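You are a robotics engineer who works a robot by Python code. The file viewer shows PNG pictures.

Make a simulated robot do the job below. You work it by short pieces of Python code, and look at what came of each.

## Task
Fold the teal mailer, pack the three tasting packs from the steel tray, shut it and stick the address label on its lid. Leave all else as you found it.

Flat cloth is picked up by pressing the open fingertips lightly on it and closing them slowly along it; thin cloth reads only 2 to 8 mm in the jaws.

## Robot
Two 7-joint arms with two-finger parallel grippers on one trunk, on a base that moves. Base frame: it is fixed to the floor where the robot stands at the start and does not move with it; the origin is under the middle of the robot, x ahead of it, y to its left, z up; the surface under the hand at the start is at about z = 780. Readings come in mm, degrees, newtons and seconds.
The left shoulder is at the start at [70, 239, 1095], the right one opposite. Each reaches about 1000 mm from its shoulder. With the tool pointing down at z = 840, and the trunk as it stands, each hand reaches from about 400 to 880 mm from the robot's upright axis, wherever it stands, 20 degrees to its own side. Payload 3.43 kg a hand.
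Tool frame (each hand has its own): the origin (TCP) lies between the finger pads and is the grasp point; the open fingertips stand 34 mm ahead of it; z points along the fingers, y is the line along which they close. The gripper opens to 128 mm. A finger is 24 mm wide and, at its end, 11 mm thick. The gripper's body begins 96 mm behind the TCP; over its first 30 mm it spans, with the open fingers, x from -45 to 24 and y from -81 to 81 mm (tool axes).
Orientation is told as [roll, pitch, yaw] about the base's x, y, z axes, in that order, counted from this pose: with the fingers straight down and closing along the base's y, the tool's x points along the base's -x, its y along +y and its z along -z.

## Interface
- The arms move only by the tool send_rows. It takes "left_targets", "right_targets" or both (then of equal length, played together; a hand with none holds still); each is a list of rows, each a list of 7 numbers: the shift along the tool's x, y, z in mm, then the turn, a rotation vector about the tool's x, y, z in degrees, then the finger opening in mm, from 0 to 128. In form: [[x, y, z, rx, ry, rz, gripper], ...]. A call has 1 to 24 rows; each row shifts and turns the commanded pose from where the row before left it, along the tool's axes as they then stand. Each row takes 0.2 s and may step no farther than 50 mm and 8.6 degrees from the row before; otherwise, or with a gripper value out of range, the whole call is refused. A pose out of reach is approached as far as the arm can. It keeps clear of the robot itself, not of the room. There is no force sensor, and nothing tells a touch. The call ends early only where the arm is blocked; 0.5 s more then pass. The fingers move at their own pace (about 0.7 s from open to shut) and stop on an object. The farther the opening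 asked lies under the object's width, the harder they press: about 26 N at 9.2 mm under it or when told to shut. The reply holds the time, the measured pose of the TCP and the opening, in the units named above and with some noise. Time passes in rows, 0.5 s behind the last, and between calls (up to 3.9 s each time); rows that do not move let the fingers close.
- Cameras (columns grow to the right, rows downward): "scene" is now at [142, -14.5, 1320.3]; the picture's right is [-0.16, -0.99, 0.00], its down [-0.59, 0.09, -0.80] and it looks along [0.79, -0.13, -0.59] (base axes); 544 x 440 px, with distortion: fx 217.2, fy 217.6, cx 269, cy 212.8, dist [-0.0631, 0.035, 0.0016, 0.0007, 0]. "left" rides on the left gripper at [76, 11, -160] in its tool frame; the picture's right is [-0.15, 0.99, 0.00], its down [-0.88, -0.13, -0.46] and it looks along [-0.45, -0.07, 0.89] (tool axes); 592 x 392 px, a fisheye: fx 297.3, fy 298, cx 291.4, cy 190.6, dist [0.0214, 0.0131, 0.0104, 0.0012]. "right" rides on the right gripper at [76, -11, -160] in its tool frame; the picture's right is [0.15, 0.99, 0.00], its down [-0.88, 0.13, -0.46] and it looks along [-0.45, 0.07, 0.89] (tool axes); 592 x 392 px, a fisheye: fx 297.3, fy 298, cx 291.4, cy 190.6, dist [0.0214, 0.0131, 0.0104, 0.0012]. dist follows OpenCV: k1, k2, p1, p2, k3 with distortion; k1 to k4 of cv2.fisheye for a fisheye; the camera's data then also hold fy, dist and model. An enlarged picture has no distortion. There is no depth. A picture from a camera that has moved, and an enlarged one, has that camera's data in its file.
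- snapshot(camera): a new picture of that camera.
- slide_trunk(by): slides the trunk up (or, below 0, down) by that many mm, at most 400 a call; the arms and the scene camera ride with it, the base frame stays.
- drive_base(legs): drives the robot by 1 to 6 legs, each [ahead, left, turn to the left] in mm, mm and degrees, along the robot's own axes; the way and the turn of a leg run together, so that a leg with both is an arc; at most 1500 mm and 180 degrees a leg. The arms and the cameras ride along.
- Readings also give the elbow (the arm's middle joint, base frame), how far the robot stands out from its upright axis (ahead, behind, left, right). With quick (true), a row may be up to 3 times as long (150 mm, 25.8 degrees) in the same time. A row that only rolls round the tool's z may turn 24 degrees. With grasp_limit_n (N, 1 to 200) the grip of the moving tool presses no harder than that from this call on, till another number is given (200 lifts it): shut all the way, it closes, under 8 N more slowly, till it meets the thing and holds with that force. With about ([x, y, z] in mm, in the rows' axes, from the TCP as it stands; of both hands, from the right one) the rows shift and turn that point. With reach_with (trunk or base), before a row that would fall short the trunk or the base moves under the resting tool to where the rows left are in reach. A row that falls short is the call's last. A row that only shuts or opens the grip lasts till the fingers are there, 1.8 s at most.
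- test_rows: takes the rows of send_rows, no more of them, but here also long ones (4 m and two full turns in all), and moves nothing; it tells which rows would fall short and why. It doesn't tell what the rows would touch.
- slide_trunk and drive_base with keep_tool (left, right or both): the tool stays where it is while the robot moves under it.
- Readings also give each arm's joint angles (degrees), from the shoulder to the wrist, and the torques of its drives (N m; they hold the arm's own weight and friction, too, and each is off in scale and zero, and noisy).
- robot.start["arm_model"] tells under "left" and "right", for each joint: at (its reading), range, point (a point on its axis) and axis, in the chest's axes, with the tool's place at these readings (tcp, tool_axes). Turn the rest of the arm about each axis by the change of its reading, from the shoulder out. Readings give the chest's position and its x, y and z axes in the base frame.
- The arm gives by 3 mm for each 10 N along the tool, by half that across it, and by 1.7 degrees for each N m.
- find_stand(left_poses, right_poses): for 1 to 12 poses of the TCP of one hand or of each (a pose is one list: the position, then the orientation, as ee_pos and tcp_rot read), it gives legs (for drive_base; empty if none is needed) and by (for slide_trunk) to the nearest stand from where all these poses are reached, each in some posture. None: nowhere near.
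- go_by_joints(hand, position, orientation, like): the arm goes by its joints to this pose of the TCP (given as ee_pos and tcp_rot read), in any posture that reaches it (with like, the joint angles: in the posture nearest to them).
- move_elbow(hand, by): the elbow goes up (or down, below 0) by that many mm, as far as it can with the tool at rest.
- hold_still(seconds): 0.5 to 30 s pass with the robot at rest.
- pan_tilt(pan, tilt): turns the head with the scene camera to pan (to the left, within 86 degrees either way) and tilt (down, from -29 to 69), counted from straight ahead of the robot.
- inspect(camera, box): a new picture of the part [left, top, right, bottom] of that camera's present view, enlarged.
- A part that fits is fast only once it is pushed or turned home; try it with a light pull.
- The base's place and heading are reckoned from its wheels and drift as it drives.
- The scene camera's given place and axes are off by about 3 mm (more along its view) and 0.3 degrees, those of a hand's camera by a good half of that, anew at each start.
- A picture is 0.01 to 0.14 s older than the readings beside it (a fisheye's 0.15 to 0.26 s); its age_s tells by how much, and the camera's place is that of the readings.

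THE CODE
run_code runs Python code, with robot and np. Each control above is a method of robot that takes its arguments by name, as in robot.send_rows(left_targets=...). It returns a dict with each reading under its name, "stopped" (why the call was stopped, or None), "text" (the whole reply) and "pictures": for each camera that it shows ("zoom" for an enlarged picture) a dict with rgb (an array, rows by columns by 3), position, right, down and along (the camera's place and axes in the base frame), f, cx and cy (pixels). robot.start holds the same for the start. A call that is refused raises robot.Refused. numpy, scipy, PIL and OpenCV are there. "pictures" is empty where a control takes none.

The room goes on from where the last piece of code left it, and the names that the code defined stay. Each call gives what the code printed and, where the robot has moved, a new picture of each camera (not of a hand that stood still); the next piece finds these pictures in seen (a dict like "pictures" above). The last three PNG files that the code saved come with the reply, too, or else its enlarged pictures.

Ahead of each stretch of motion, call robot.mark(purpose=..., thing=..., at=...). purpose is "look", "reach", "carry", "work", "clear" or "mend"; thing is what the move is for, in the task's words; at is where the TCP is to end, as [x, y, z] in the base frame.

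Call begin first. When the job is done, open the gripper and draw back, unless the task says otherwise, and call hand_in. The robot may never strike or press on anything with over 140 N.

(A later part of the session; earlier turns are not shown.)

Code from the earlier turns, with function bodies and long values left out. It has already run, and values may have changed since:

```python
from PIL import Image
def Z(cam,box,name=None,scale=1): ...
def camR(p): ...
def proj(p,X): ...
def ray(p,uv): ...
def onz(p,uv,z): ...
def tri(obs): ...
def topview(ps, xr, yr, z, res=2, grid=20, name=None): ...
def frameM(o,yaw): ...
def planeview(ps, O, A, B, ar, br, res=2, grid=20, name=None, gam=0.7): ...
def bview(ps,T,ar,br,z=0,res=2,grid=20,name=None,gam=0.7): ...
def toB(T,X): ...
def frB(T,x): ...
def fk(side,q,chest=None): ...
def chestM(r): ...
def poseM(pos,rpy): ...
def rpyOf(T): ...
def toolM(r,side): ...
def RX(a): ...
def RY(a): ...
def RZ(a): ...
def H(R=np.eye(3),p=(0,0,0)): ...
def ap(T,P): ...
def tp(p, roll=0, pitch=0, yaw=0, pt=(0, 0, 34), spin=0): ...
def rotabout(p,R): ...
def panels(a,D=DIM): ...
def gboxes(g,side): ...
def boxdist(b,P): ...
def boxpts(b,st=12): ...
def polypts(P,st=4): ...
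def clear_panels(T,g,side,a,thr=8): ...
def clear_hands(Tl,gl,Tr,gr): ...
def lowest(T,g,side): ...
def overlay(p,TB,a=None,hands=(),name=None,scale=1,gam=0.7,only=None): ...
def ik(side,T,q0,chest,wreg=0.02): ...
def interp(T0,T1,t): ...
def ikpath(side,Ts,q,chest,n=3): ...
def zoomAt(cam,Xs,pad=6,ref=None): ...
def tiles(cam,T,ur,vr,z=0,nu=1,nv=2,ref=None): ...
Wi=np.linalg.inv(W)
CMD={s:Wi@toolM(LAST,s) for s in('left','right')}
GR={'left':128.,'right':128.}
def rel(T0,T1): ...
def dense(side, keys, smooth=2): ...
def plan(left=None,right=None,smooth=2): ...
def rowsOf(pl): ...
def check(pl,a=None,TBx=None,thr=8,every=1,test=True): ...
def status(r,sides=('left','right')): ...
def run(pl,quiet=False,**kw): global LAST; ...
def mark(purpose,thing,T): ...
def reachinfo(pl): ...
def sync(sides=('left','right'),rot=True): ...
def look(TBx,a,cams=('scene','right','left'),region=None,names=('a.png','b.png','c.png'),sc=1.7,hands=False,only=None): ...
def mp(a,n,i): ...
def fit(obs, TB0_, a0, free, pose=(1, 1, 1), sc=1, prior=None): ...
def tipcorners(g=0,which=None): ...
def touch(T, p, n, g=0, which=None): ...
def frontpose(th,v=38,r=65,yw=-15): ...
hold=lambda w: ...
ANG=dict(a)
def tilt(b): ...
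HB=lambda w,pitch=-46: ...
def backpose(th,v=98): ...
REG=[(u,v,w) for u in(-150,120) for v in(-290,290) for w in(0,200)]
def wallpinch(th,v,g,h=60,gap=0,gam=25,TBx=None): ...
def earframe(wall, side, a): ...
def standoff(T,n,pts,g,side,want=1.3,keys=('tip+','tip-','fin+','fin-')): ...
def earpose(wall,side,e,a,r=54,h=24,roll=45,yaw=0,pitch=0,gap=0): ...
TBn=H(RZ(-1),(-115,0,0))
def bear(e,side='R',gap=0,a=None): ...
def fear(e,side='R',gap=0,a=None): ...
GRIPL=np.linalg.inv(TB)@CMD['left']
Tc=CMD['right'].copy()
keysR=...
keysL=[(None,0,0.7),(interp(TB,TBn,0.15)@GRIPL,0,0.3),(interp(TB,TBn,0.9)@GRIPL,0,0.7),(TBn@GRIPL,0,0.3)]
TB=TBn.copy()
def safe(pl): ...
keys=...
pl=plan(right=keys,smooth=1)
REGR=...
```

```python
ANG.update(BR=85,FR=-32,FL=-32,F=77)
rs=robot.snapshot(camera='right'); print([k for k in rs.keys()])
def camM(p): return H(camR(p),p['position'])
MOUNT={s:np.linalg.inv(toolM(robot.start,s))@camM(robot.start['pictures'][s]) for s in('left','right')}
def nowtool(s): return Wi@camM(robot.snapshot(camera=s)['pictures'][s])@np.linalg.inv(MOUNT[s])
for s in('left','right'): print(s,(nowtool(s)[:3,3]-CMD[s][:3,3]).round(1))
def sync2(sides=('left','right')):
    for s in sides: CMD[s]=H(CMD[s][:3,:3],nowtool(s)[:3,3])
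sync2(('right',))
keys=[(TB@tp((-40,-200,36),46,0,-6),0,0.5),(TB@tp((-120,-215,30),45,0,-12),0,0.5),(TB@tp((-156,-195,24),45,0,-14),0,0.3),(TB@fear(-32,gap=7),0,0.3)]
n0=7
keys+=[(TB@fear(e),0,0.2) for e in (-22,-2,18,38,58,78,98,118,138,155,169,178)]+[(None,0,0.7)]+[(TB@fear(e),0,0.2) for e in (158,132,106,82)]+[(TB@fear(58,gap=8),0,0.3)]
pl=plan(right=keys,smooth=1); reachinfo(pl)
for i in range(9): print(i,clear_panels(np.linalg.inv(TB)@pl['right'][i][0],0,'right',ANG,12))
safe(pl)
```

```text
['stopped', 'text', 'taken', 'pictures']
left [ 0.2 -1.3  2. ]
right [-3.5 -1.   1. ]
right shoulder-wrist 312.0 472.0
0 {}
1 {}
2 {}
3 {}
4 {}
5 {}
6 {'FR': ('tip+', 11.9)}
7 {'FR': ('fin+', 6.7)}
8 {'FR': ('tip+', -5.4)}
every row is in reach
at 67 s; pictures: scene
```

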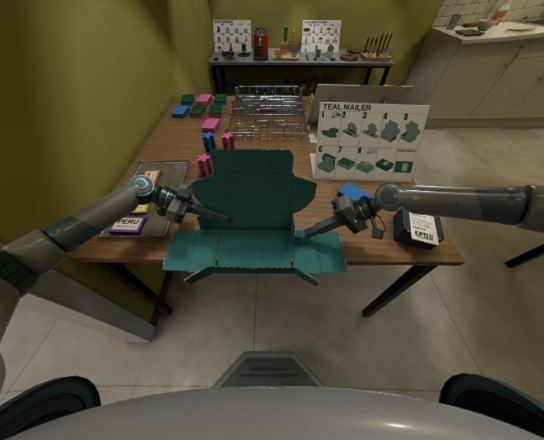

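```python
def fear(e,side='R',gap=0,a=None):
    t=1 if side=='L' else -1
    return earpose('F',side,e,a or ANG,h=26,roll=48,yaw=t*np.interp(e,[-36,20,110,176],[7,4,0,-8]),gap=gap)
keys=[(TB@tp((-40,-200,36),48,0,-4),0,0.5),(TB@tp((-120,-216,30),48,0,-6),0,0.5),(TB@tp((-156,-196,22),48,0,-7),0,0.3),(TB@fear(-32,gap=7),0,0.3)]
keys+=[(TB@fear(e),0,0.2) for e in (-22,-2,18,38,58,78,98,118,138,155,169,178)]+[(None,0,0.7)]+[(TB@fear(e),0,0.2) for e in (158,132,106,82)]+[(TB@fear(58,gap=8),0,0.3)]
pl=plan(right=keys,smooth=1); reachinfo(pl)
for i in range(4,8): print(i,clear_panels(np.linalg.inv(TB)@pl['right'][i][0],0,'right',ANG,12))
if safe(pl):
    mark('work','teal mailer right front ear',TB@fear(178)); run(pl)
    o=look(TB,{**ANG,'FR':80},cams=('scene','right'),region=REGR)
```

```text
right shoulder-wrist 338.0 476.0
4 {}
5 {}
6 {}
7 {'FR': ('fin+', 6.9)}
every row is in reach
left tip [-26.3  88.1  62. ] err [1.6 0.6 1.3] [ 0.   0.1 -0.1] g 2.7 q [ 45.  48. -58.  90. 126. -61. -73.] tq [22.54, 7.83, 10.81, 2.06, 0.36, 0.3, -0.4] elb [-303.  499.  214.]
right tip [-167.2 -163.9   35.8] err [2.8 3.3 1.6] [0.  0.1 0. ] g 0.2 q [  82.   60. -116.  126.  -82.   22. -131.] tq [22.56, -1.24, 11.75, 2.27, 0.29, -0.59, 0.12] elb [-309. -639.  367.]
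t 73.8 stopped None chest z 1196.2
at 74 s; pictures: scene, right, a.png, b.png
```

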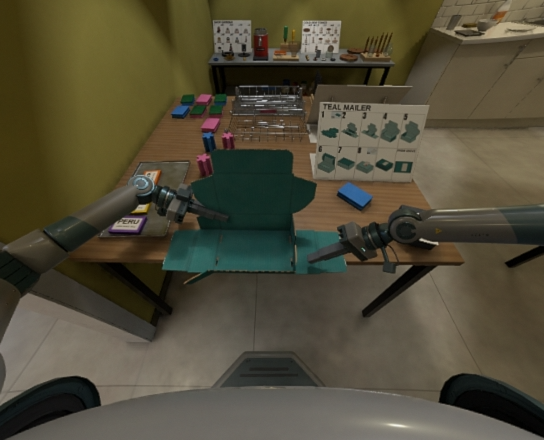

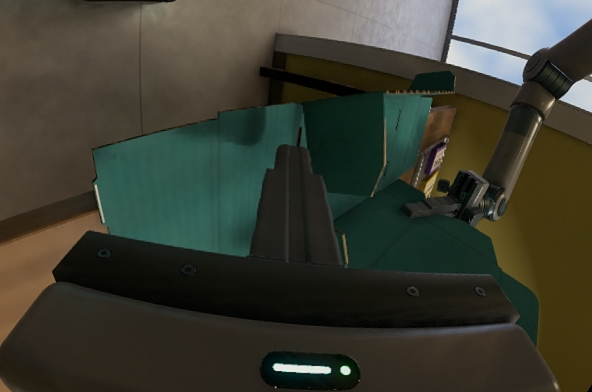

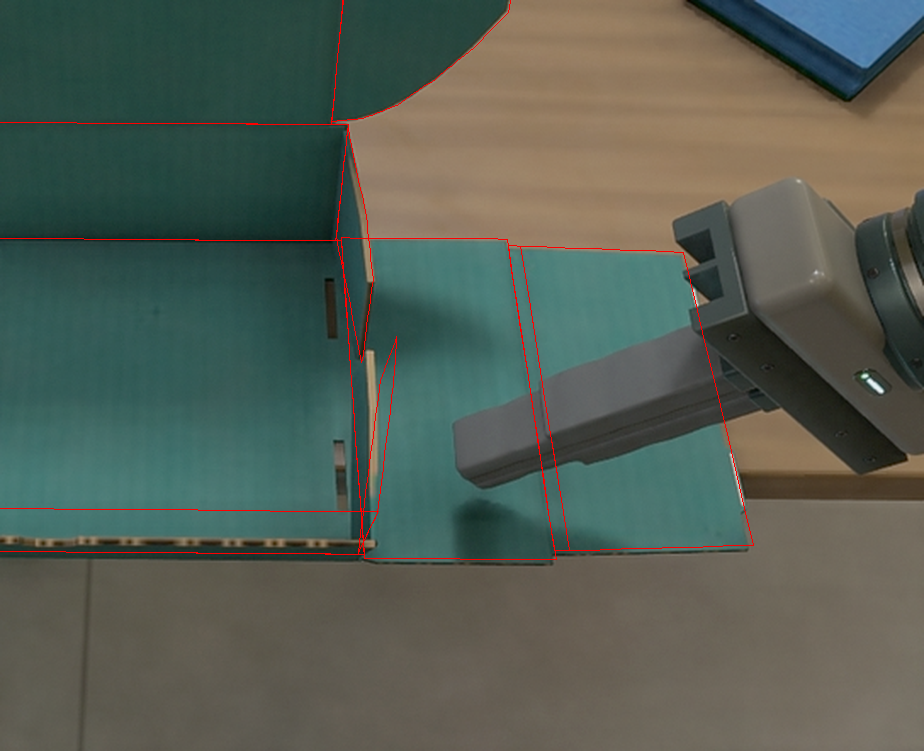

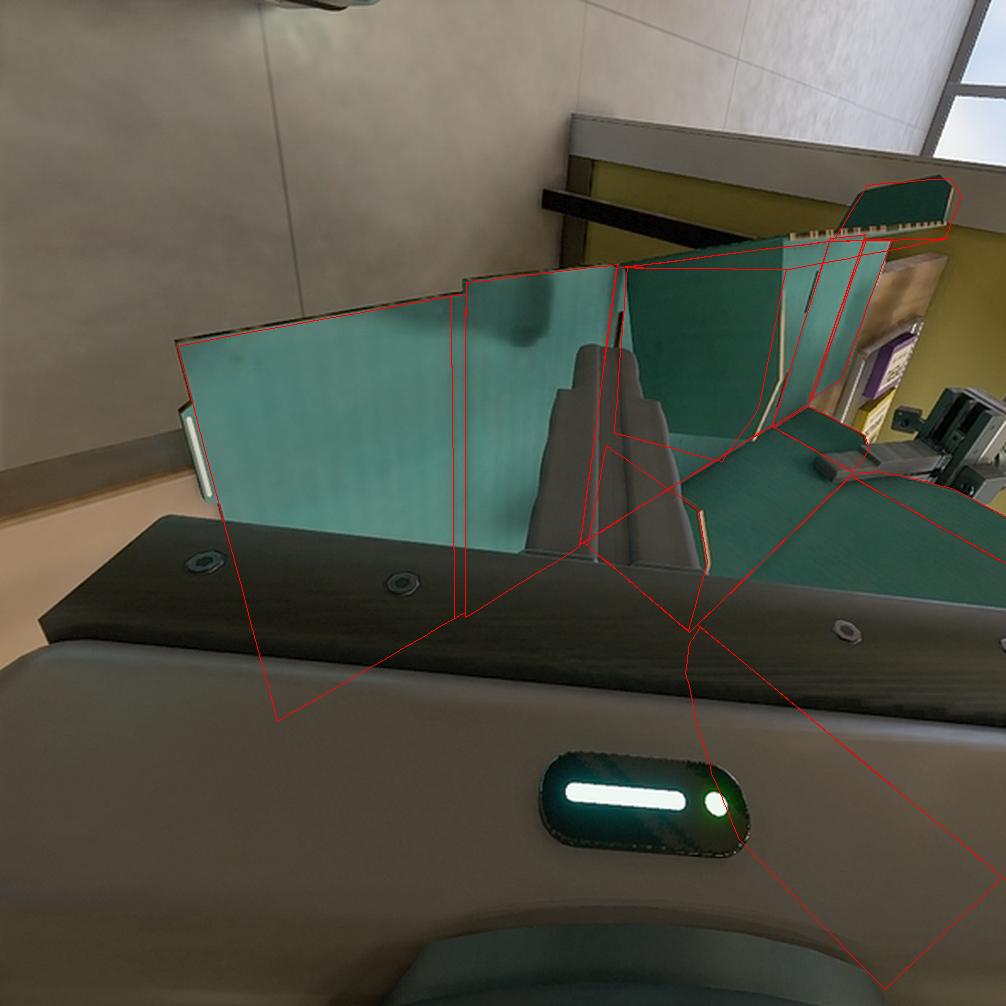

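```python
TB=H(RZ(-0.6),(-116,1,0))
obs=[(o['scene'],('F',1),(374,544)),(o['right'],('F',1),(790,237)),(o['right'],('FR',3),(783,380)),(o['right'],('FR',2),(755,438)),(o['scene'],('FR',2),(370,351)),(o['scene'],('BR',2),(372,283)),(o['scene'],('BR',1),(362,357)),
     (o['scene'],('R',0),(364,562)),(o['scene'],('R2',3),(747,549)),(o['scene'],('R2',2),(684,253)),(o['right'],('R2',3),(176,342)),(o['right'],('R',3),(464,279))]
TB,a=fit(obs,TB,{**ANG,'F':68,'FR':88},['F','FR','BR'],sc=1.7); ANG.update(a)
o1=look(TB,ANG,cams=('right',),region=REGR,names=('a.png',))
LAST=robot.hold_still(seconds=6); status(LAST)
o=look(TB,ANG,cams=('right','scene'),region=REGR,names=('b.png','c.png'))
```

```text
pose [-115.3    0.6    0. ] yaw -1.2 {'F': 69.3, 'FR': 88.2, 'BR': 84.6} res [1.3 0.4 0.8 1.2 1.3 1.2 3.  1.2 2.  0.7 0.8 1.2]
left tip [-26.1  88.   62. ] err [1.8 0.5 1.4] [ 0.1 -0.   0. ] g 2.7 q [ 45.  49. -58.  90. 126. -60. -73.] tq [22.52, 9.47, 10.45, 2.0, 0.33, 0.05, -0.29] elb [-303.  499.  214.]
right tip [-167.5 -164.3   35.4] err [2.6 2.8 1.2] [0.  0.1 0.1] g 0.2 q [  82.   60. -116.  126.  -82.   22. -131.] tq [23.77, -1.16, 11.11, 2.55, 0.25, -0.58, 0.14] elb [-309. -639.  367.]
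t 79.8 stopped None chest z 1196.2
at 80 s; pictures: scene, a.png, b.png, c.png
```

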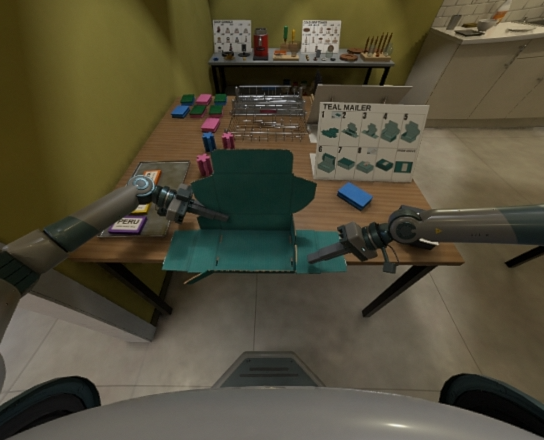

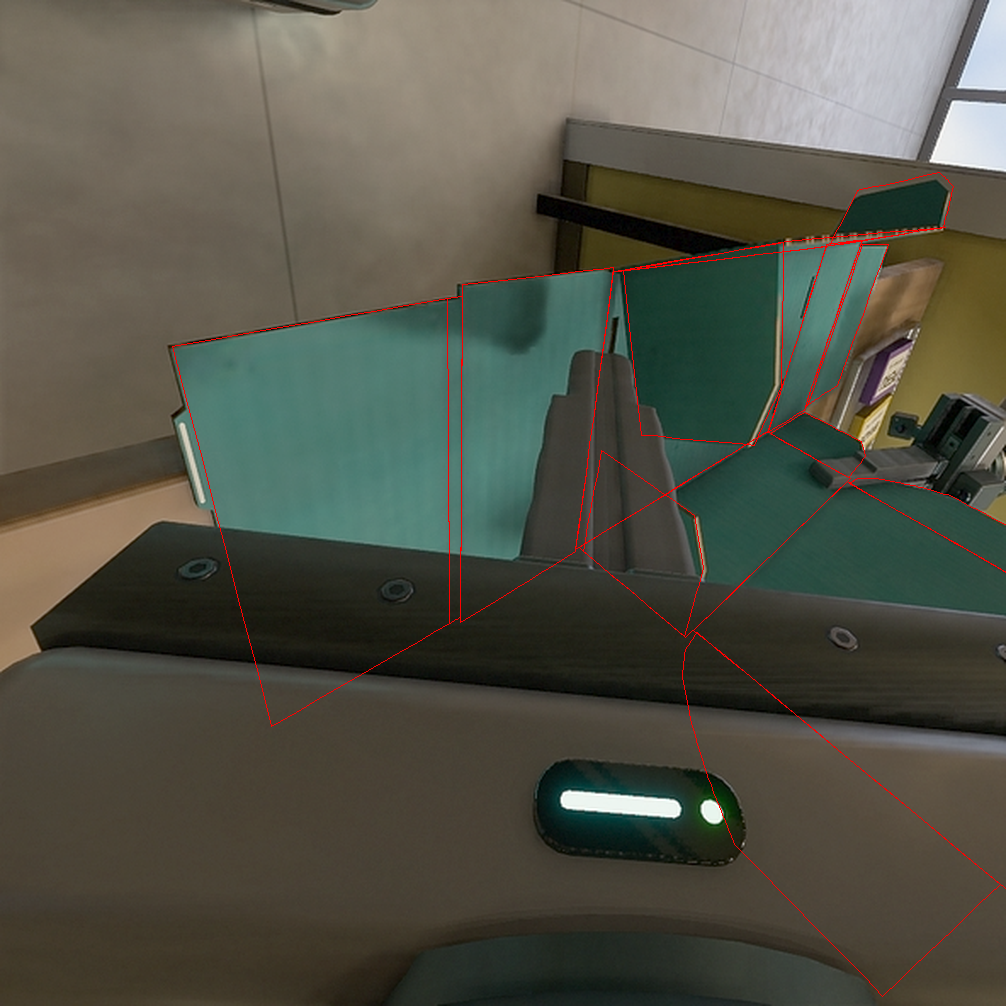

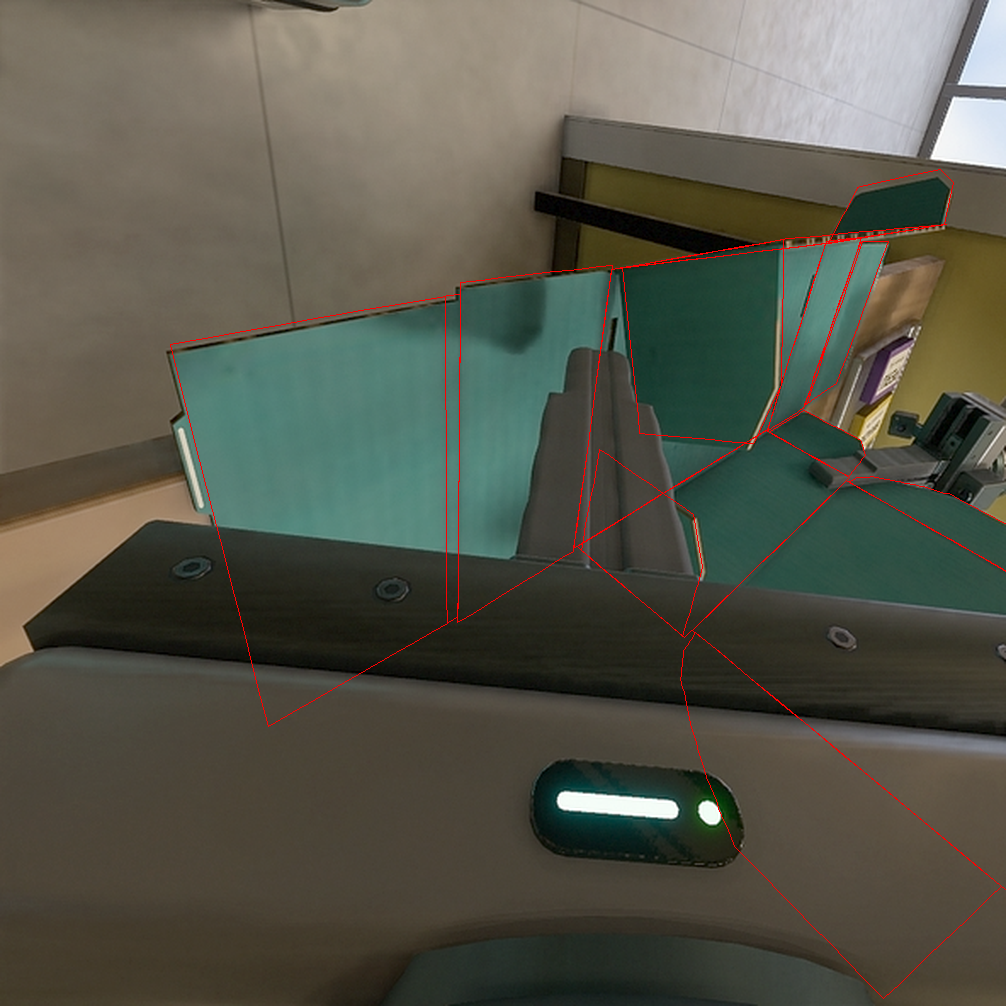

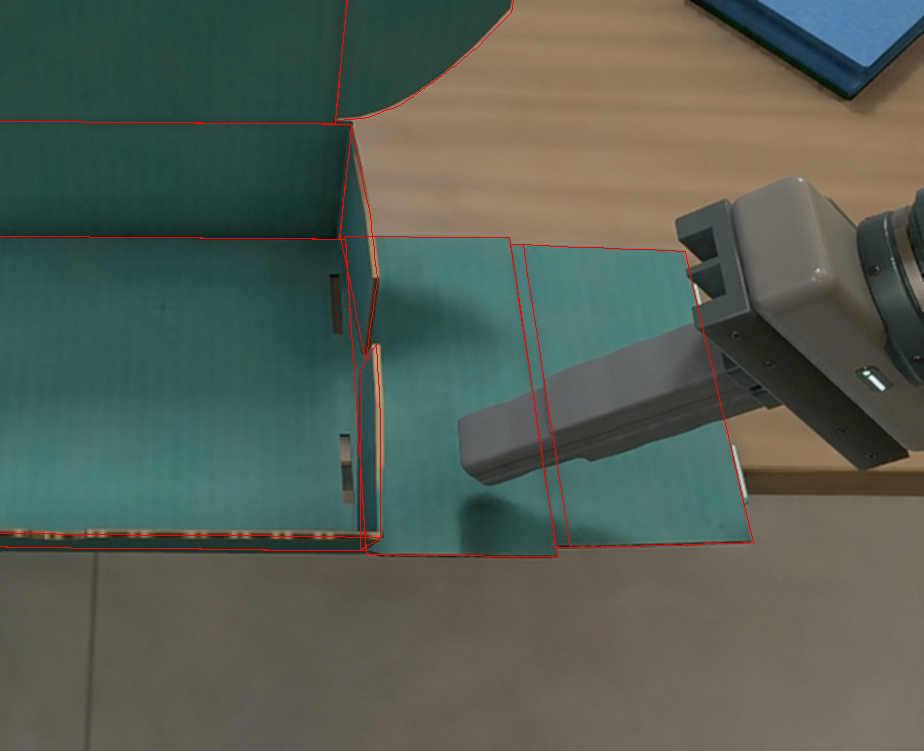

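```python
sync2(('right',))
def sidept(a,side='R'):
    # hinge 2, direction along inner wall, its outer normal (box frame, u=0)
    t=1 if side=='L' else -1; al=np.radians(a[side]); a1=al+np.radians(a[side+'1']); a2=a1+np.radians(a[side+'2'])
    d=lambda x: np.array([0,t*np.cos(x),np.sin(x)])
    h2=np.array([0,t*123.3,1.3])+79.3*d(al)+6*d(a1)
    return h2,d(a2),d(a2-np.pi/2)
def sideA(al,be,side): return {side:al,side+'1':be/2,side+'2':be/2}
def liftpose(al,be,g,u,side='R',roll=45,r=52,gap=0):
    t=1 if side=='L' else -1; h2,e,n=sidept(sideA(al,be,side),side); u_=np.array([u,0,0.])
    tipo=(0,-t*(g/2+11),34)   # outer corner of the inner finger
    if al+be<45:
        s=77-r; fd=np.array([0,-t*np.sin(np.radians(roll)),-np.cos(np.radians(roll))])
        return tp(h2+77*e+(1.3+gap)*n+s*fd+u_,-t*roll,pt=tipo)
    C=h2+r*e+(1.3+gap)*n+u_
    return touch(tp(C,-t*roll,pt=tipo),C,n,g,-t)
Rstart=TB@liftpose(0,0,0,-66,gap=5)
keys=[(TB@tp((-105,-160,52),48),0,0.4),(TB@tp((-128,-135,58),48),0,0.3),(TB@tp((-126,-100,60),48),0,0.3),(TB@tp((-108,-100,62),48),0,0.3),(TB@tp((-90,-100,62),48),0,0.5),(None,0,0.6),
      (TB@tp((-112,-112,60),48),0,0.4),(TB@tp((-112,-200,25),46),0,0.5),(TB@tp((-104,-262,-22),45),0,0.5),(Rstart,0,0.5)]
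pl=plan(right=keys,smooth=1); reachinfo(pl)
for i in range(len(pl['right'])): print(i,clear_panels(np.linalg.inv(TB)@pl['right'][i][0],0,'right',ANG,8))
print(ap(np.linalg.inv(TB)@Rstart,(0,0,34)),lowest(Rstart,0,'right'),ap(Rstart,boxpts(gboxes(0,'right')['tip+'],1000))[:,0].max())
safe(pl)
```

```text
right shoulder-wrist 342.0 470.0
0 {}
1 {}
2 {}
3 {}
4 {'F': ('tip+', 6.9), 'FR': ('tip-', 7.3)}
5 {'F': ('tip+', -3.2), 'FR': ('tip-', -2.8)}
6 {'F': ('tip-', -5.1), 'FR': ('tip-', -5.4)}
7 {'F': ('tip-', -4.9), 'FR': ('tip-', -5.4)}
8 {'F': ('tip-', -1.9), 'FR': ('tip-', -5.2)}
9 {'F': ('tip-', -1.5), 'FR': ('tip-', -5.2)}
10 {'F': ('tip-', -1.5), 'FR': ('tip-', -5.2)}
11 {'F': ('tip-', -1.5), 'FR': ('tip-', -5.2)}
12 {'F': ('tip-', -5.5), 'FR': ('tip-', -5.4)}
13 {'F': ('tip+', -4.9), 'FR': ('tip-', -5.3)}
14 {'F': ('tip+', 7.3), 'FR': ('tip+', 7.3)}
15 {}
16 {}
17 {}
18 {}
19 {}
20 {'R2': ('tip+', -1.7)}
21 {'R2': ('tip+', 4.5)}
[ -66.         -275.70050506  -30.45584412] {'tip+': -30.5, 'tip-': -38.2, 'fin+': 2.1, 'fin-': -9.9, 'body': 14.1, 'neck': 70.7, 'wrist': 101.1, 'cam': 77.7} -174.79238446451222
every row is in reach
at 80 s; pictures: scene
```

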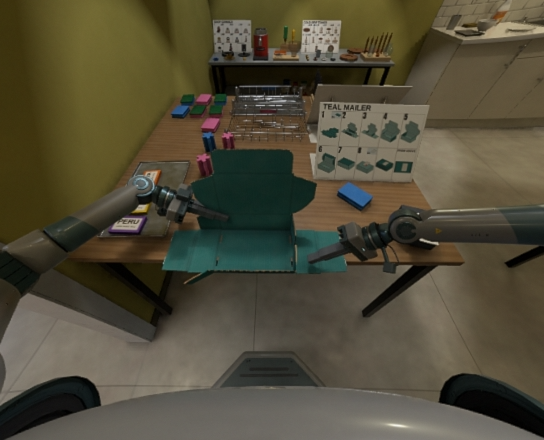

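```python
keys=[(TB@tp((-105,-160,52),48),0,0.4),(TB@tp((-128,-135,58),48),0,0.3),(TB@tp((-126,-100,60),48),0,0.3),(TB@tp((-108,-100,62),48),0,0.3),(TB@tp((-90,-100,62),48),0,0.5),(None,0,0.6)]
pl=plan(right=keys,smooth=1); mark('work','teal mailer front wall: push it upright',pl['right'][-1][0]); run(pl)
o1=look(TB,{**ANG,'F':90},cams=('scene',),region=REGR,names=('a.png',))
keys=[(TB@tp((-112,-112,60),48),0,0.4),(TB@tp((-114,-205,22),46),0,0.5),(TB@tp((-104,-277,-31),45),0,0.6),(Rstart,0,0.5)]
pl=plan(right=keys,smooth=1)
for i in range(5,len(pl['right'])): print(i,clear_panels(np.linalg.inv(TB)@pl['right'][i][0],0,'right',ANG,8))
mark('reach','teal mailer right side wall',Rstart); run(pl)
o=look(TB,{**ANG,'F':80},cams=('scene','right'),region=REGR,names=('b.png','c.png'))
```

```text
left tip [-26.   88.3  62.1] err [1.9 0.8 1.3] [-0.1 -0.1  0. ] g 2.7 q [ 45.  49. -58.  90. 126. -60. -73.] tq [21.53, 7.71, 10.75, 2.86, 0.69, -0.22, -0.43] elb [-303.  501.  215.]
right tip [-207.7  -96.7   59.1] err [-0.3  1.  -2.9] [-0.1  0.1 -0. ] g 0.2 q [  80.   54. -113.  134. -111.   25.  -98.] tq [24.05, -1.53, 11.83, 2.49, -0.08, -0.8, 0.12] elb [-272. -611.  356.]
t 82.2 stopped None chest z 1195.9
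5 {}
6 {}
7 {}
8 {'R2': ('tip+', 5.0)}
9 {'R2': ('tip+', 4.5)}
left tip [-26.2  87.   62.8] err [ 1.7 -0.5  2.1] [ 0.  -0.1  0. ] g 2.7 q [ 45.  49. -58.  90. 126. -60. -73.] tq [21.32, 9.89, 10.81, 2.18, 0.42, 0.22, -0.43] elb [-305.  501.  214.]
right tip [-187.3 -276.1  -33.4] err [-0.3 -2.4 -3. ] [0.2 0.1 0.2] g 0.2 q [  73.   70. -114.  116.  -61.   30. -167.] tq [20.31, 0.85, 10.62, 2.65, 0.44, -0.38, 0.14] elb [-379. -673.  353.]
t 84.8 stopped None chest z 1194.3
at 85 s; pictures: scene, right, a.png, b.png, c.png
```

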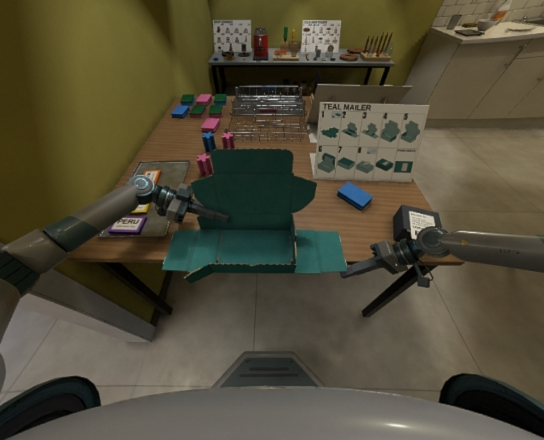

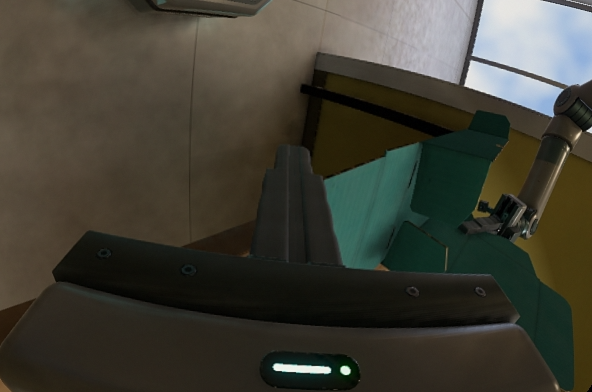

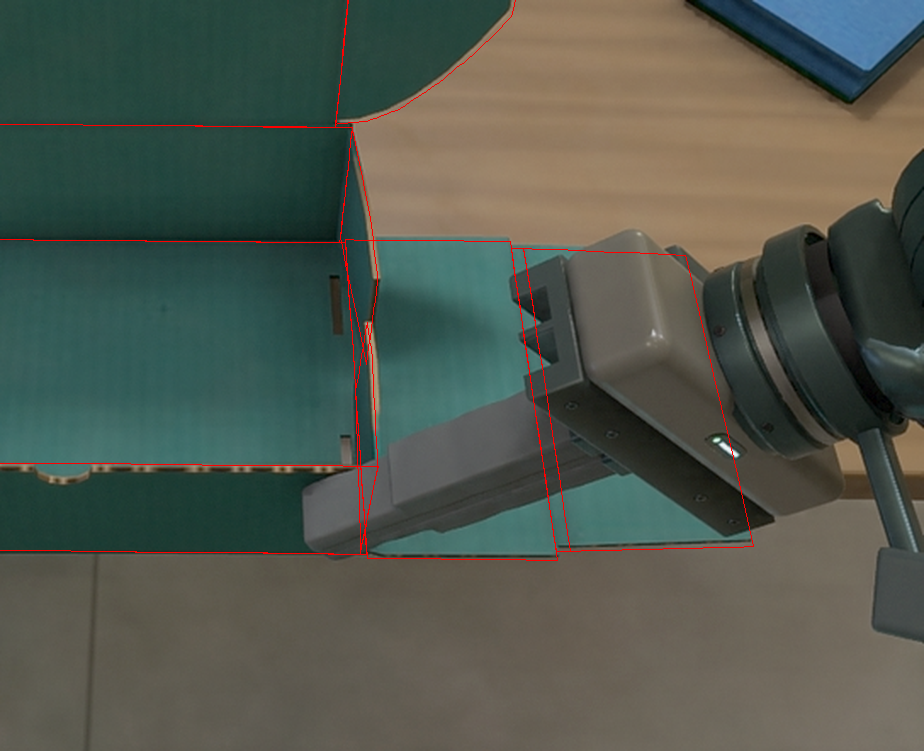

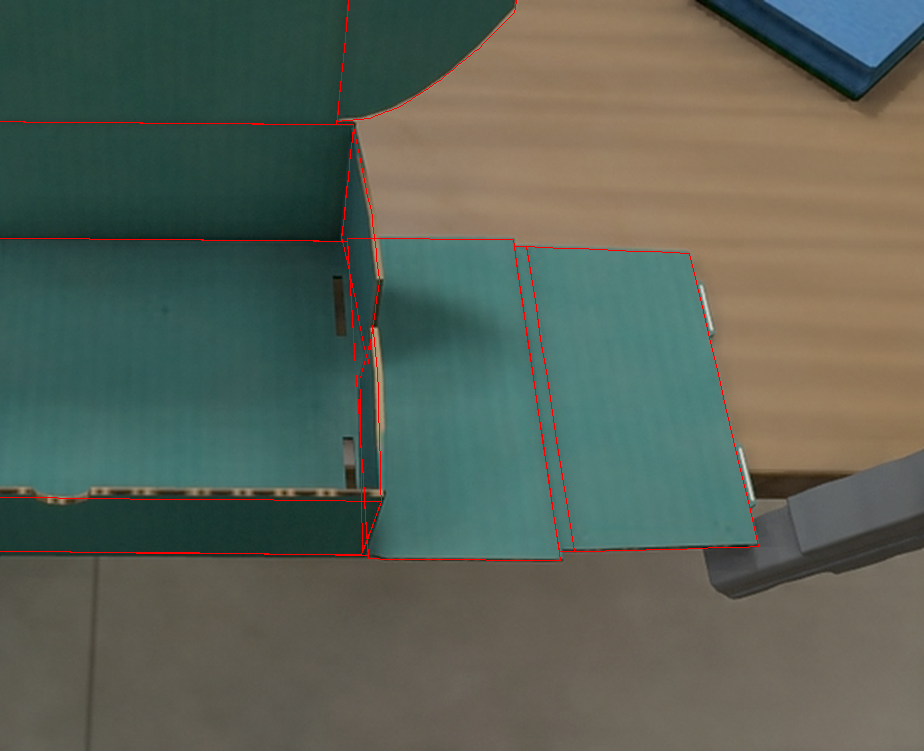

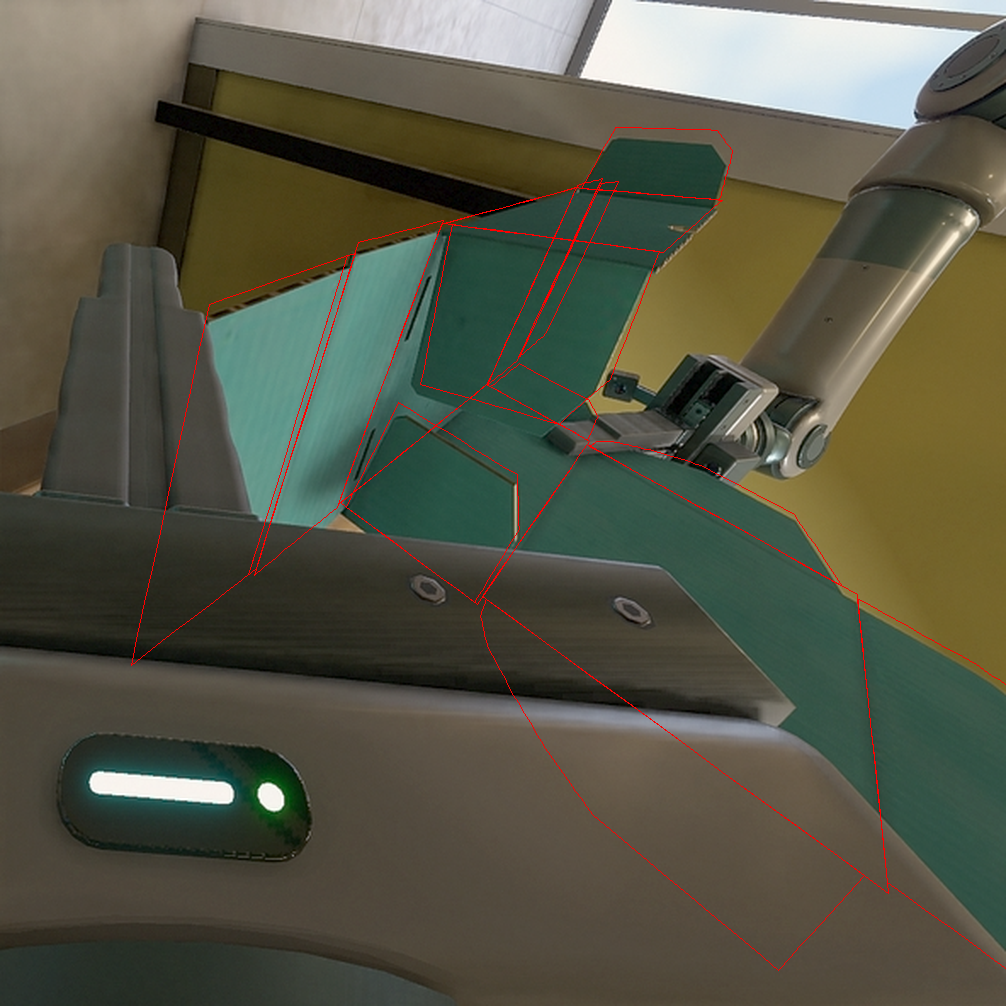

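```python
ANG.update(F=82,FR=88); sync2(('right',))
def straddle(be,hA,u,side='R',r=52,al=90,extra=0):
    t=1 if side=='L' else -1; h2,e,n=sidept(sideA(al,be,side),side); u_=np.array([u,0,0.])
    B=h2+r*e+(1.3+extra)*n+u_; a_=np.radians(al)
    A=np.array([u,t*123.3,1.3])+hA*np.array([0,t*np.cos(a_),np.sin(a_)])+(1.3+extra)*np.array([0,t*np.sin(a_),-np.cos(a_)])
    d=B-A; g=np.linalg.norm(d); rho=np.degrees(np.arctan2(d[2],abs(d[1])))
    return tp((A+B)/2,-t*rho),g
def gfilter(pl,delay=1,step=3.5):
    for s,v in pl.items():
        gs=[GR[s]]*delay+[g for T,g in v]; v+= [v[-1]]*delay; out=[]; cur=GR[s]
        for i,(T,_) in enumerate(v):
            if abs(gs[i]-cur)>=step or (gs[i]==0 and cur>0): cur=gs[i]
            out.append((T,cur))
        pl[s]=out
    return pl
def sidekeys(side,u0,u1):
    seq=[(0,0,0,0,.3),(8,0,0,0,.25),(18,4,0,0,.25),(30,9,10,.15,.3),(43,14,26,.4,.3),(56,20,46,.65,.3),(68,26,64,.85,.3),(79,32,76,1,.3),(87,40,80,1,.3),(89,56,80,1,.3)]
    ks=[]
    for al,be,g,f,dt in seq:
        T=liftpose(al,be,g,u0+(u1-u0)*f,side); ks.append((T,g,dt,(al,be)))
    for be,hA in ((75,38),(92,40)):
        T,g=straddle(be,hA,u1,side,al=89); ks.append((T,g,0.35,(89,be)))
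    return ks
ks=sidekeys('R',-66,-4)
for T,g,dt,(al,be) in ks:
    print(al,be,ap(T,(0,0,34)).round(),round(g),rpyOf(T).round(),clear_panels(T,g,'right',{**ANG,**sideA(al,be,'R')},6),min(lowest(T,g,'right').values()))
pl=gfilter(plan(right=[(TB@T,g,dt) for T,g,dt,_ in ks],smooth=1)); check(pl)
```

```text
0 0 [ -66. -276.  -25.] 0 [45.  0.  0.] {'R2': ('tip+', 0.9)} -33.2
8 0 [ -66. -274.   -3.] 0 [45.  0.  0.] {'R2': ('tip+', 1.0)} -10.6
18 4 [ -66. -266.   30.] 0 [45.  0.  0.] {'R2': ('tip+', 1.2)} 22.3
30 9 [ -57. -251.   63.] 10 [45.  0.  0.] {'R2': ('tip+', 1.3)} 51.5
43 14 [ -41. -232.   86.] 26 [45.  0.  0.] {'R2': ('tip+', 1.3)} 68.9
56 20 [ -26. -208.   99.] 46 [45.  0.  0.] {'R2': ('tip+', 1.3)} 74.6
68 26 [ -13. -182.  102.] 64 [45.  0.  0.] {'R2': ('tip+', 1.3)} 71.9
79 32 [  -4. -155.   99.] 76 [45.  0.  0.] {'R2': ('tip+', 1.3)} 64.8
87 40 [  -4. -132.   92.] 80 [45.  0.  0.] {'R2': ('tip+', 1.3)} 56.4
89 56 [  -4. -117.   82.] 80 [45.  0.  0.] {'R2': ('tip+', 1.7)} 46.3
89 75 [ -4. -98.  70.] 82 [49.  0.  0.] {'FR': ('tip-', 2.2), 'BR': ('tip-', 0.1), 'R': ('tip-', 2.3), 'R2': ('tip+', 1.3)} 31.0
89 92 [ -4. -97.  63.] 72 [38.  0.  0.] {'FR': ('tip-', 2.2), 'BR': ('tip-', 0.3), 'R': ('tip-', 1.3), 'R2': ('tip+', 1.3)} 34.5
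right rows 19 max step 26.8 max turn 6.4
hands (159.8, 'tip-', 'tip+', 18)
every row is in reach
at 85 s; pictures: scene
```

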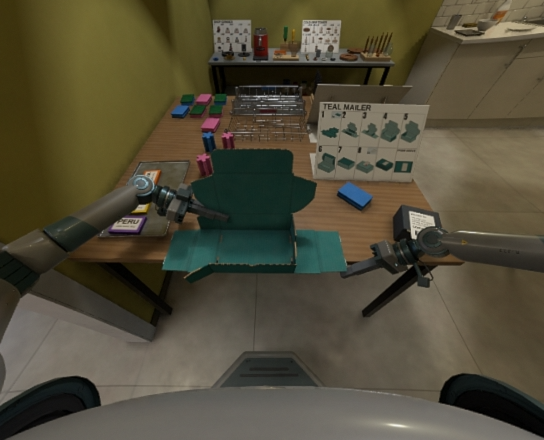

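```python
mark('work','teal mailer right side wall',pl['right'][-1][0]); run(pl)
ANG.update(sideA(89,92,'R'))
REGR2=[(u,v,w) for u in(-110,110) for v in(-170,0) for w in(0,110)]
o=look(TB,ANG,cams=('scene','right','left'),region=REGR2)
```

```text
left tip [-27.1  89.5  61.9] err [1.  2.  1.2] [ 0.  -0.1 -0.5] g 2.7 q [ 46.  49. -59.  90. 126. -60. -74.] tq [21.99, 6.71, 10.33, 4.37, 0.8, 0.21, -0.15] elb [-302.  500.  216.]
right tip [-123.2  -93.1   64.5] err [-1.9  3.1  1.3] [-0.1  0.  -0. ] g 72.0 q [  96.   42. -121.  123.  -93.   28. -104.] tq [30.21, -4.32, 12.7, 1.69, 0.03, -1.2, 0.06] elb [-204. -552.  432.]
t 89.0 stopped None chest z 1193.5
at 89 s; pictures: scene, right, a.png, b.png, c.png
```

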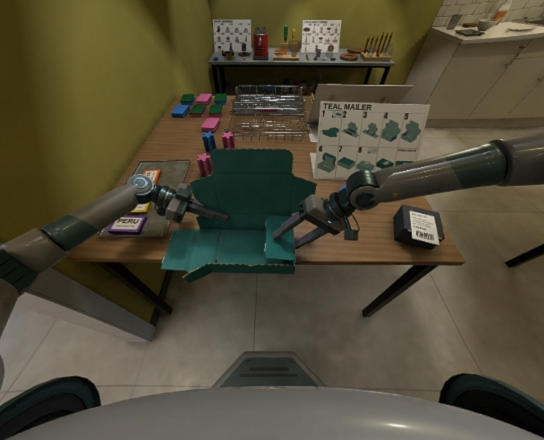

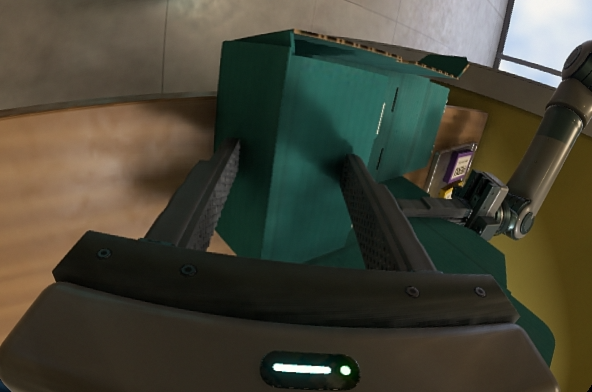

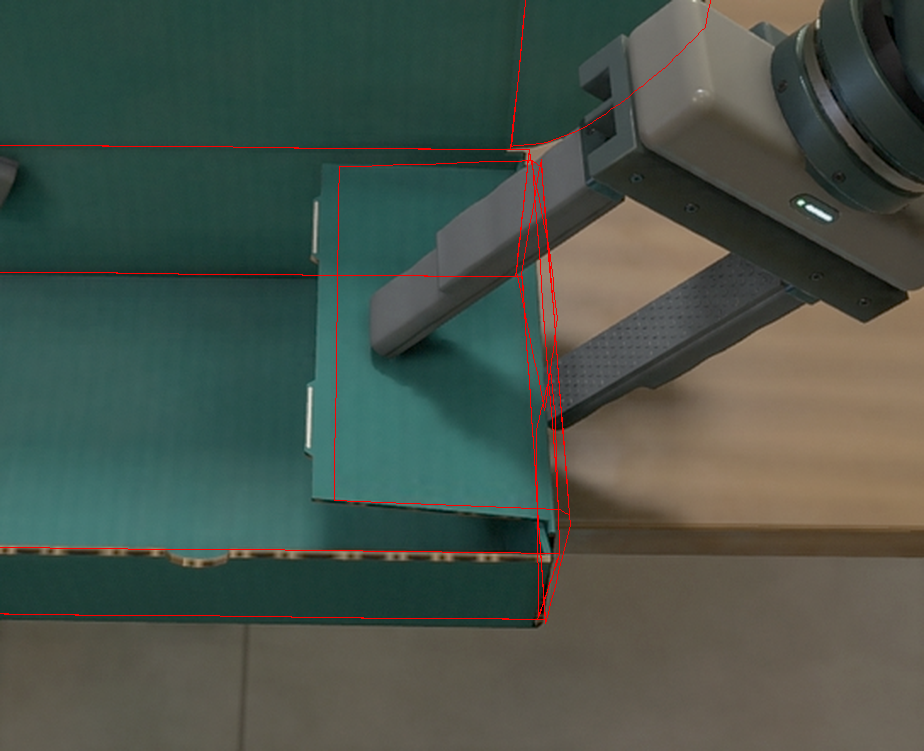

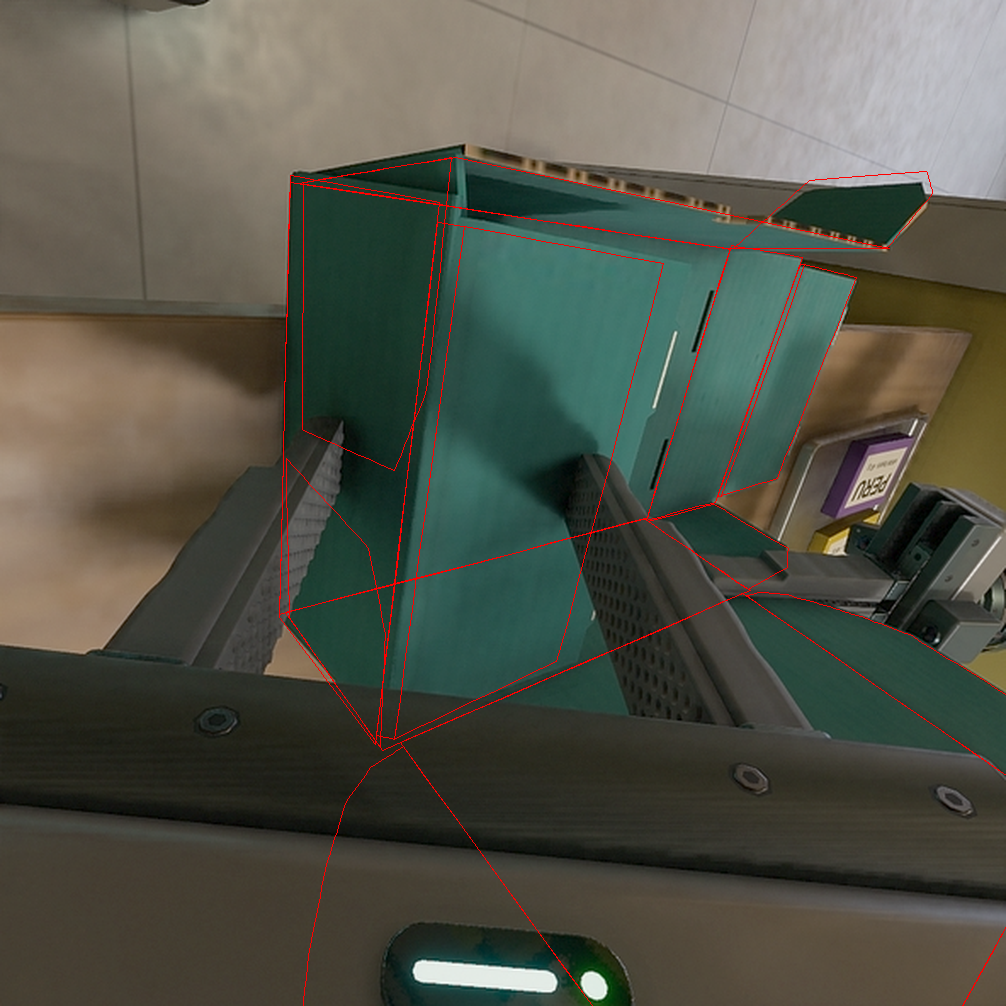

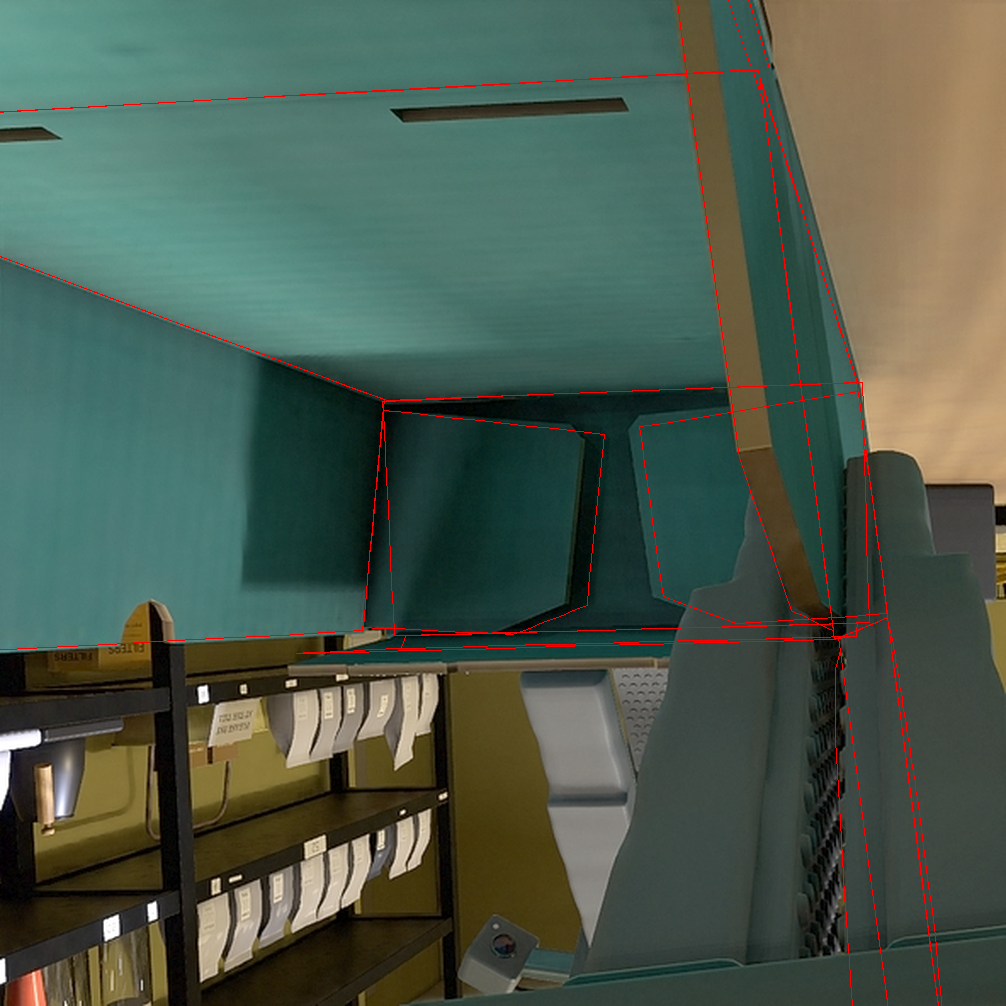

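```python
obs=[(o['left'],('FR',2),(570,606)),(o['left'],('FR',3),(505,634)),(o['left'],('BR',2),(654,597)),(o['scene'],('F',1),(550,557)),(o['right'],('F',1),(466,150)),(o['right'],('base',0),(292,174)),
     (o['scene'],('R2',3),(313,497)),(o['scene'],('R2',2),(323,164)),(o['right'],('R2',3),(692,265)),(o['right'],('R',3),(455,197)),(o['scene'],('base',0),(541,626))]
T_,a=fit(obs,TB,ANG,['F','FR','BR','R','R2'],sc=1.7)
o2=look(T_,a,cams=('left',),region=[(u,v,w) for u in(-90,90) for v in(-125,-60) for w in(0,90)],names=('a.png',))
p=o2['left']; Image.fromarray((255*(p['rgb']/255.)**0.45).astype(np.uint8)).resize((1000,1000),Image.LANCZOS).save('b.png')
```

```text
pose [-116.9    2.4    0. ] yaw -1.3 {'F': 82.2, 'FR': 94.1, 'BR': 86.5, 'R': 92.1, 'R2': 39.1} res [1.2 1.5 0.3 1.3 0.6 1.3 0.8 0.9 0.9 1.8 0.8]
at 89 s; pictures: a.png, b.png
```

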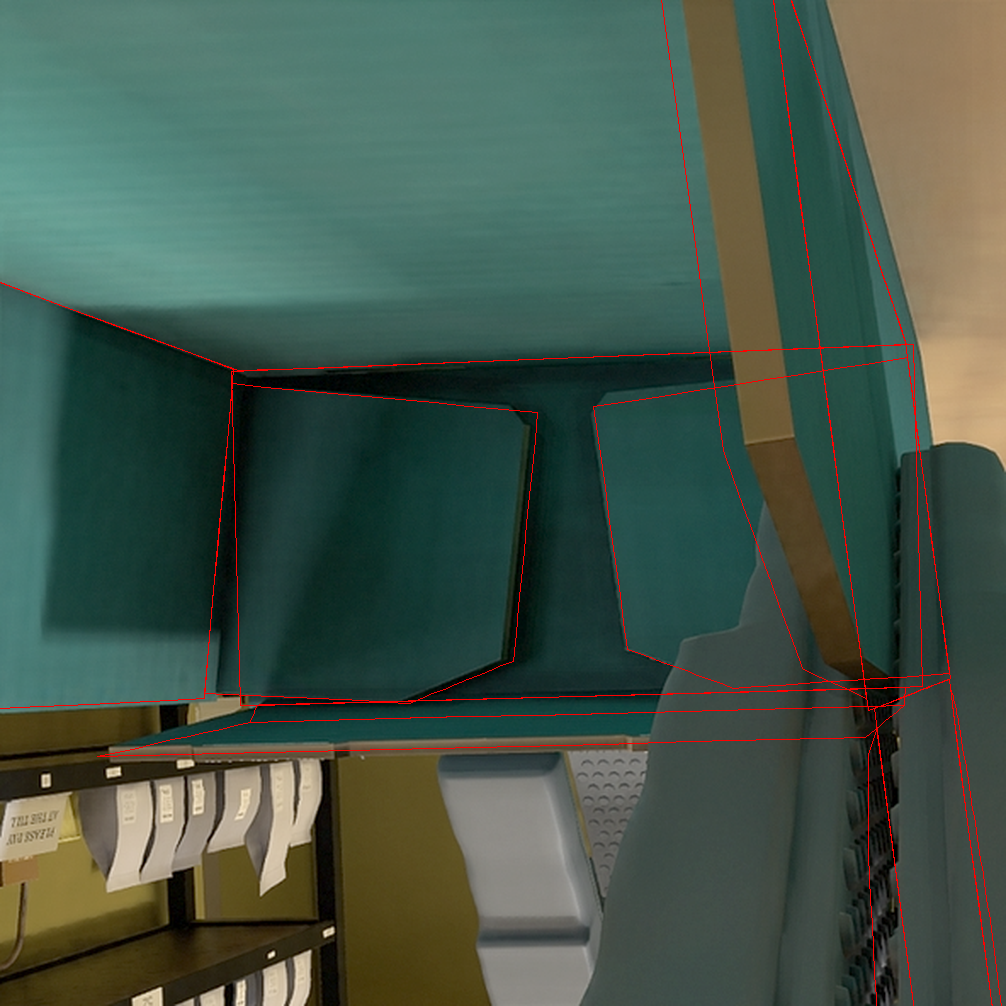

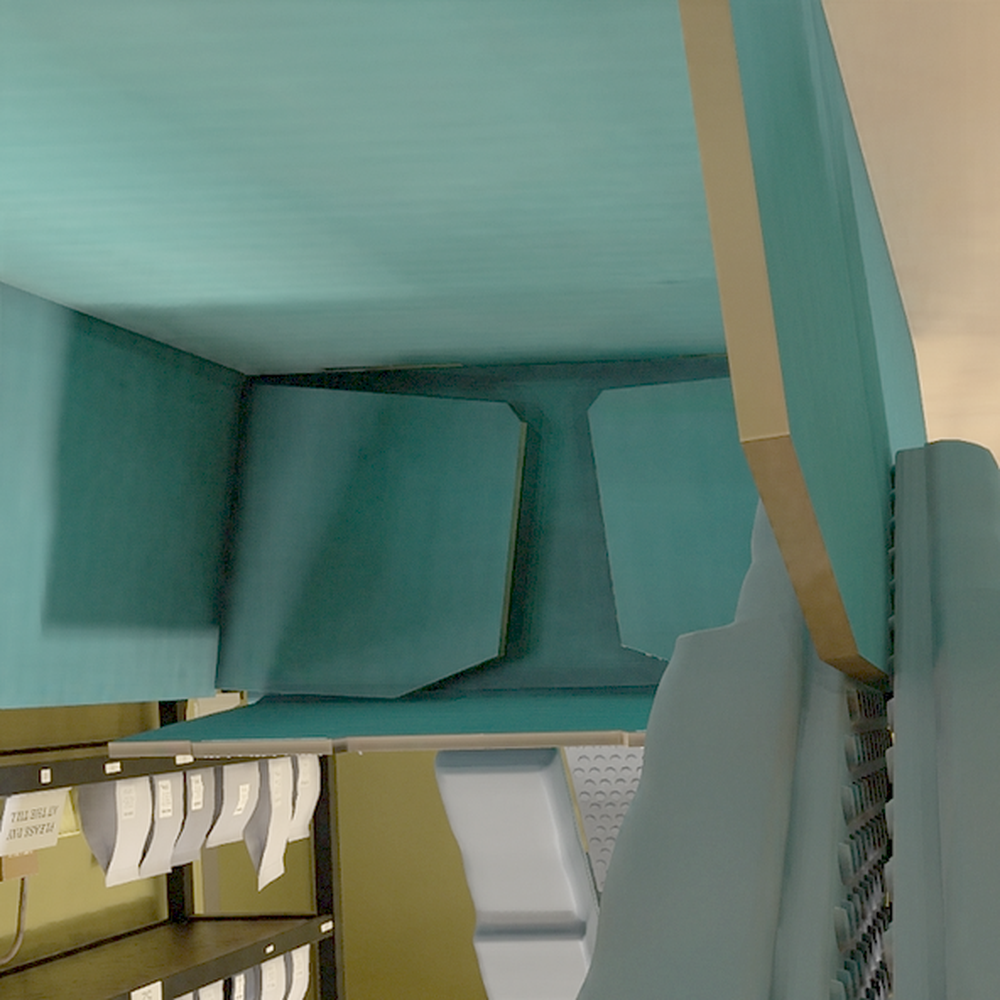

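```python
TB=H(RZ(-1.3),(-116.4,1.6,0)); sync2(('right',))
keys=[]
for be,hA,al in ((102,40,88),(116,39,88),(130,37,88),(142,34,88.5)):
    T,g=straddle(be,hA,-4,'R',al=al); keys.append((TB@T,g,0.4))
pl=gfilter(plan(right=keys,smooth=1)); check(pl); print([round(g) for T,g in pl['right']])
run(pl)
ANG.update(sideA(88.5,142,'R'),FR=92,BR=88)
o=look(TB,ANG,cams=('scene','right','left'),region=REGR2)
```

```text
right rows 9 max step 2.7 max turn 4.1
hands (157.5, 'tip-', 'tip+', 0)
every row is in reach
[72, 72, 66, 62, 58, 53, 49, 45, 41]
left tip [-26.8  88.   62.2] err [1.3 0.5 1.5] [-0.  -0.1 -0.5] g 2.7 q [ 46.  49. -59.  90. 126. -60. -74.] tq [21.89, 7.55, 10.2, 3.25, 0.87, 0.32, -0.13] elb [-302.  501.  220.]
right tip [-122.8 -103.9   39.9] err [-0.2  0.3  0.7] [-0.5 -0.3 -0.3] g 40.0 q [ 102.   26. -125.  121.  -98.   48.  -84.] tq [30.94, -4.31, 11.26, 0.7, 0.04, -0.9, 0.14] elb [-148. -443.  480.]
t 91.3 stopped None chest z 1197.6
at 91 s; pictures: scene, right, a.png, b.png, c.png
```

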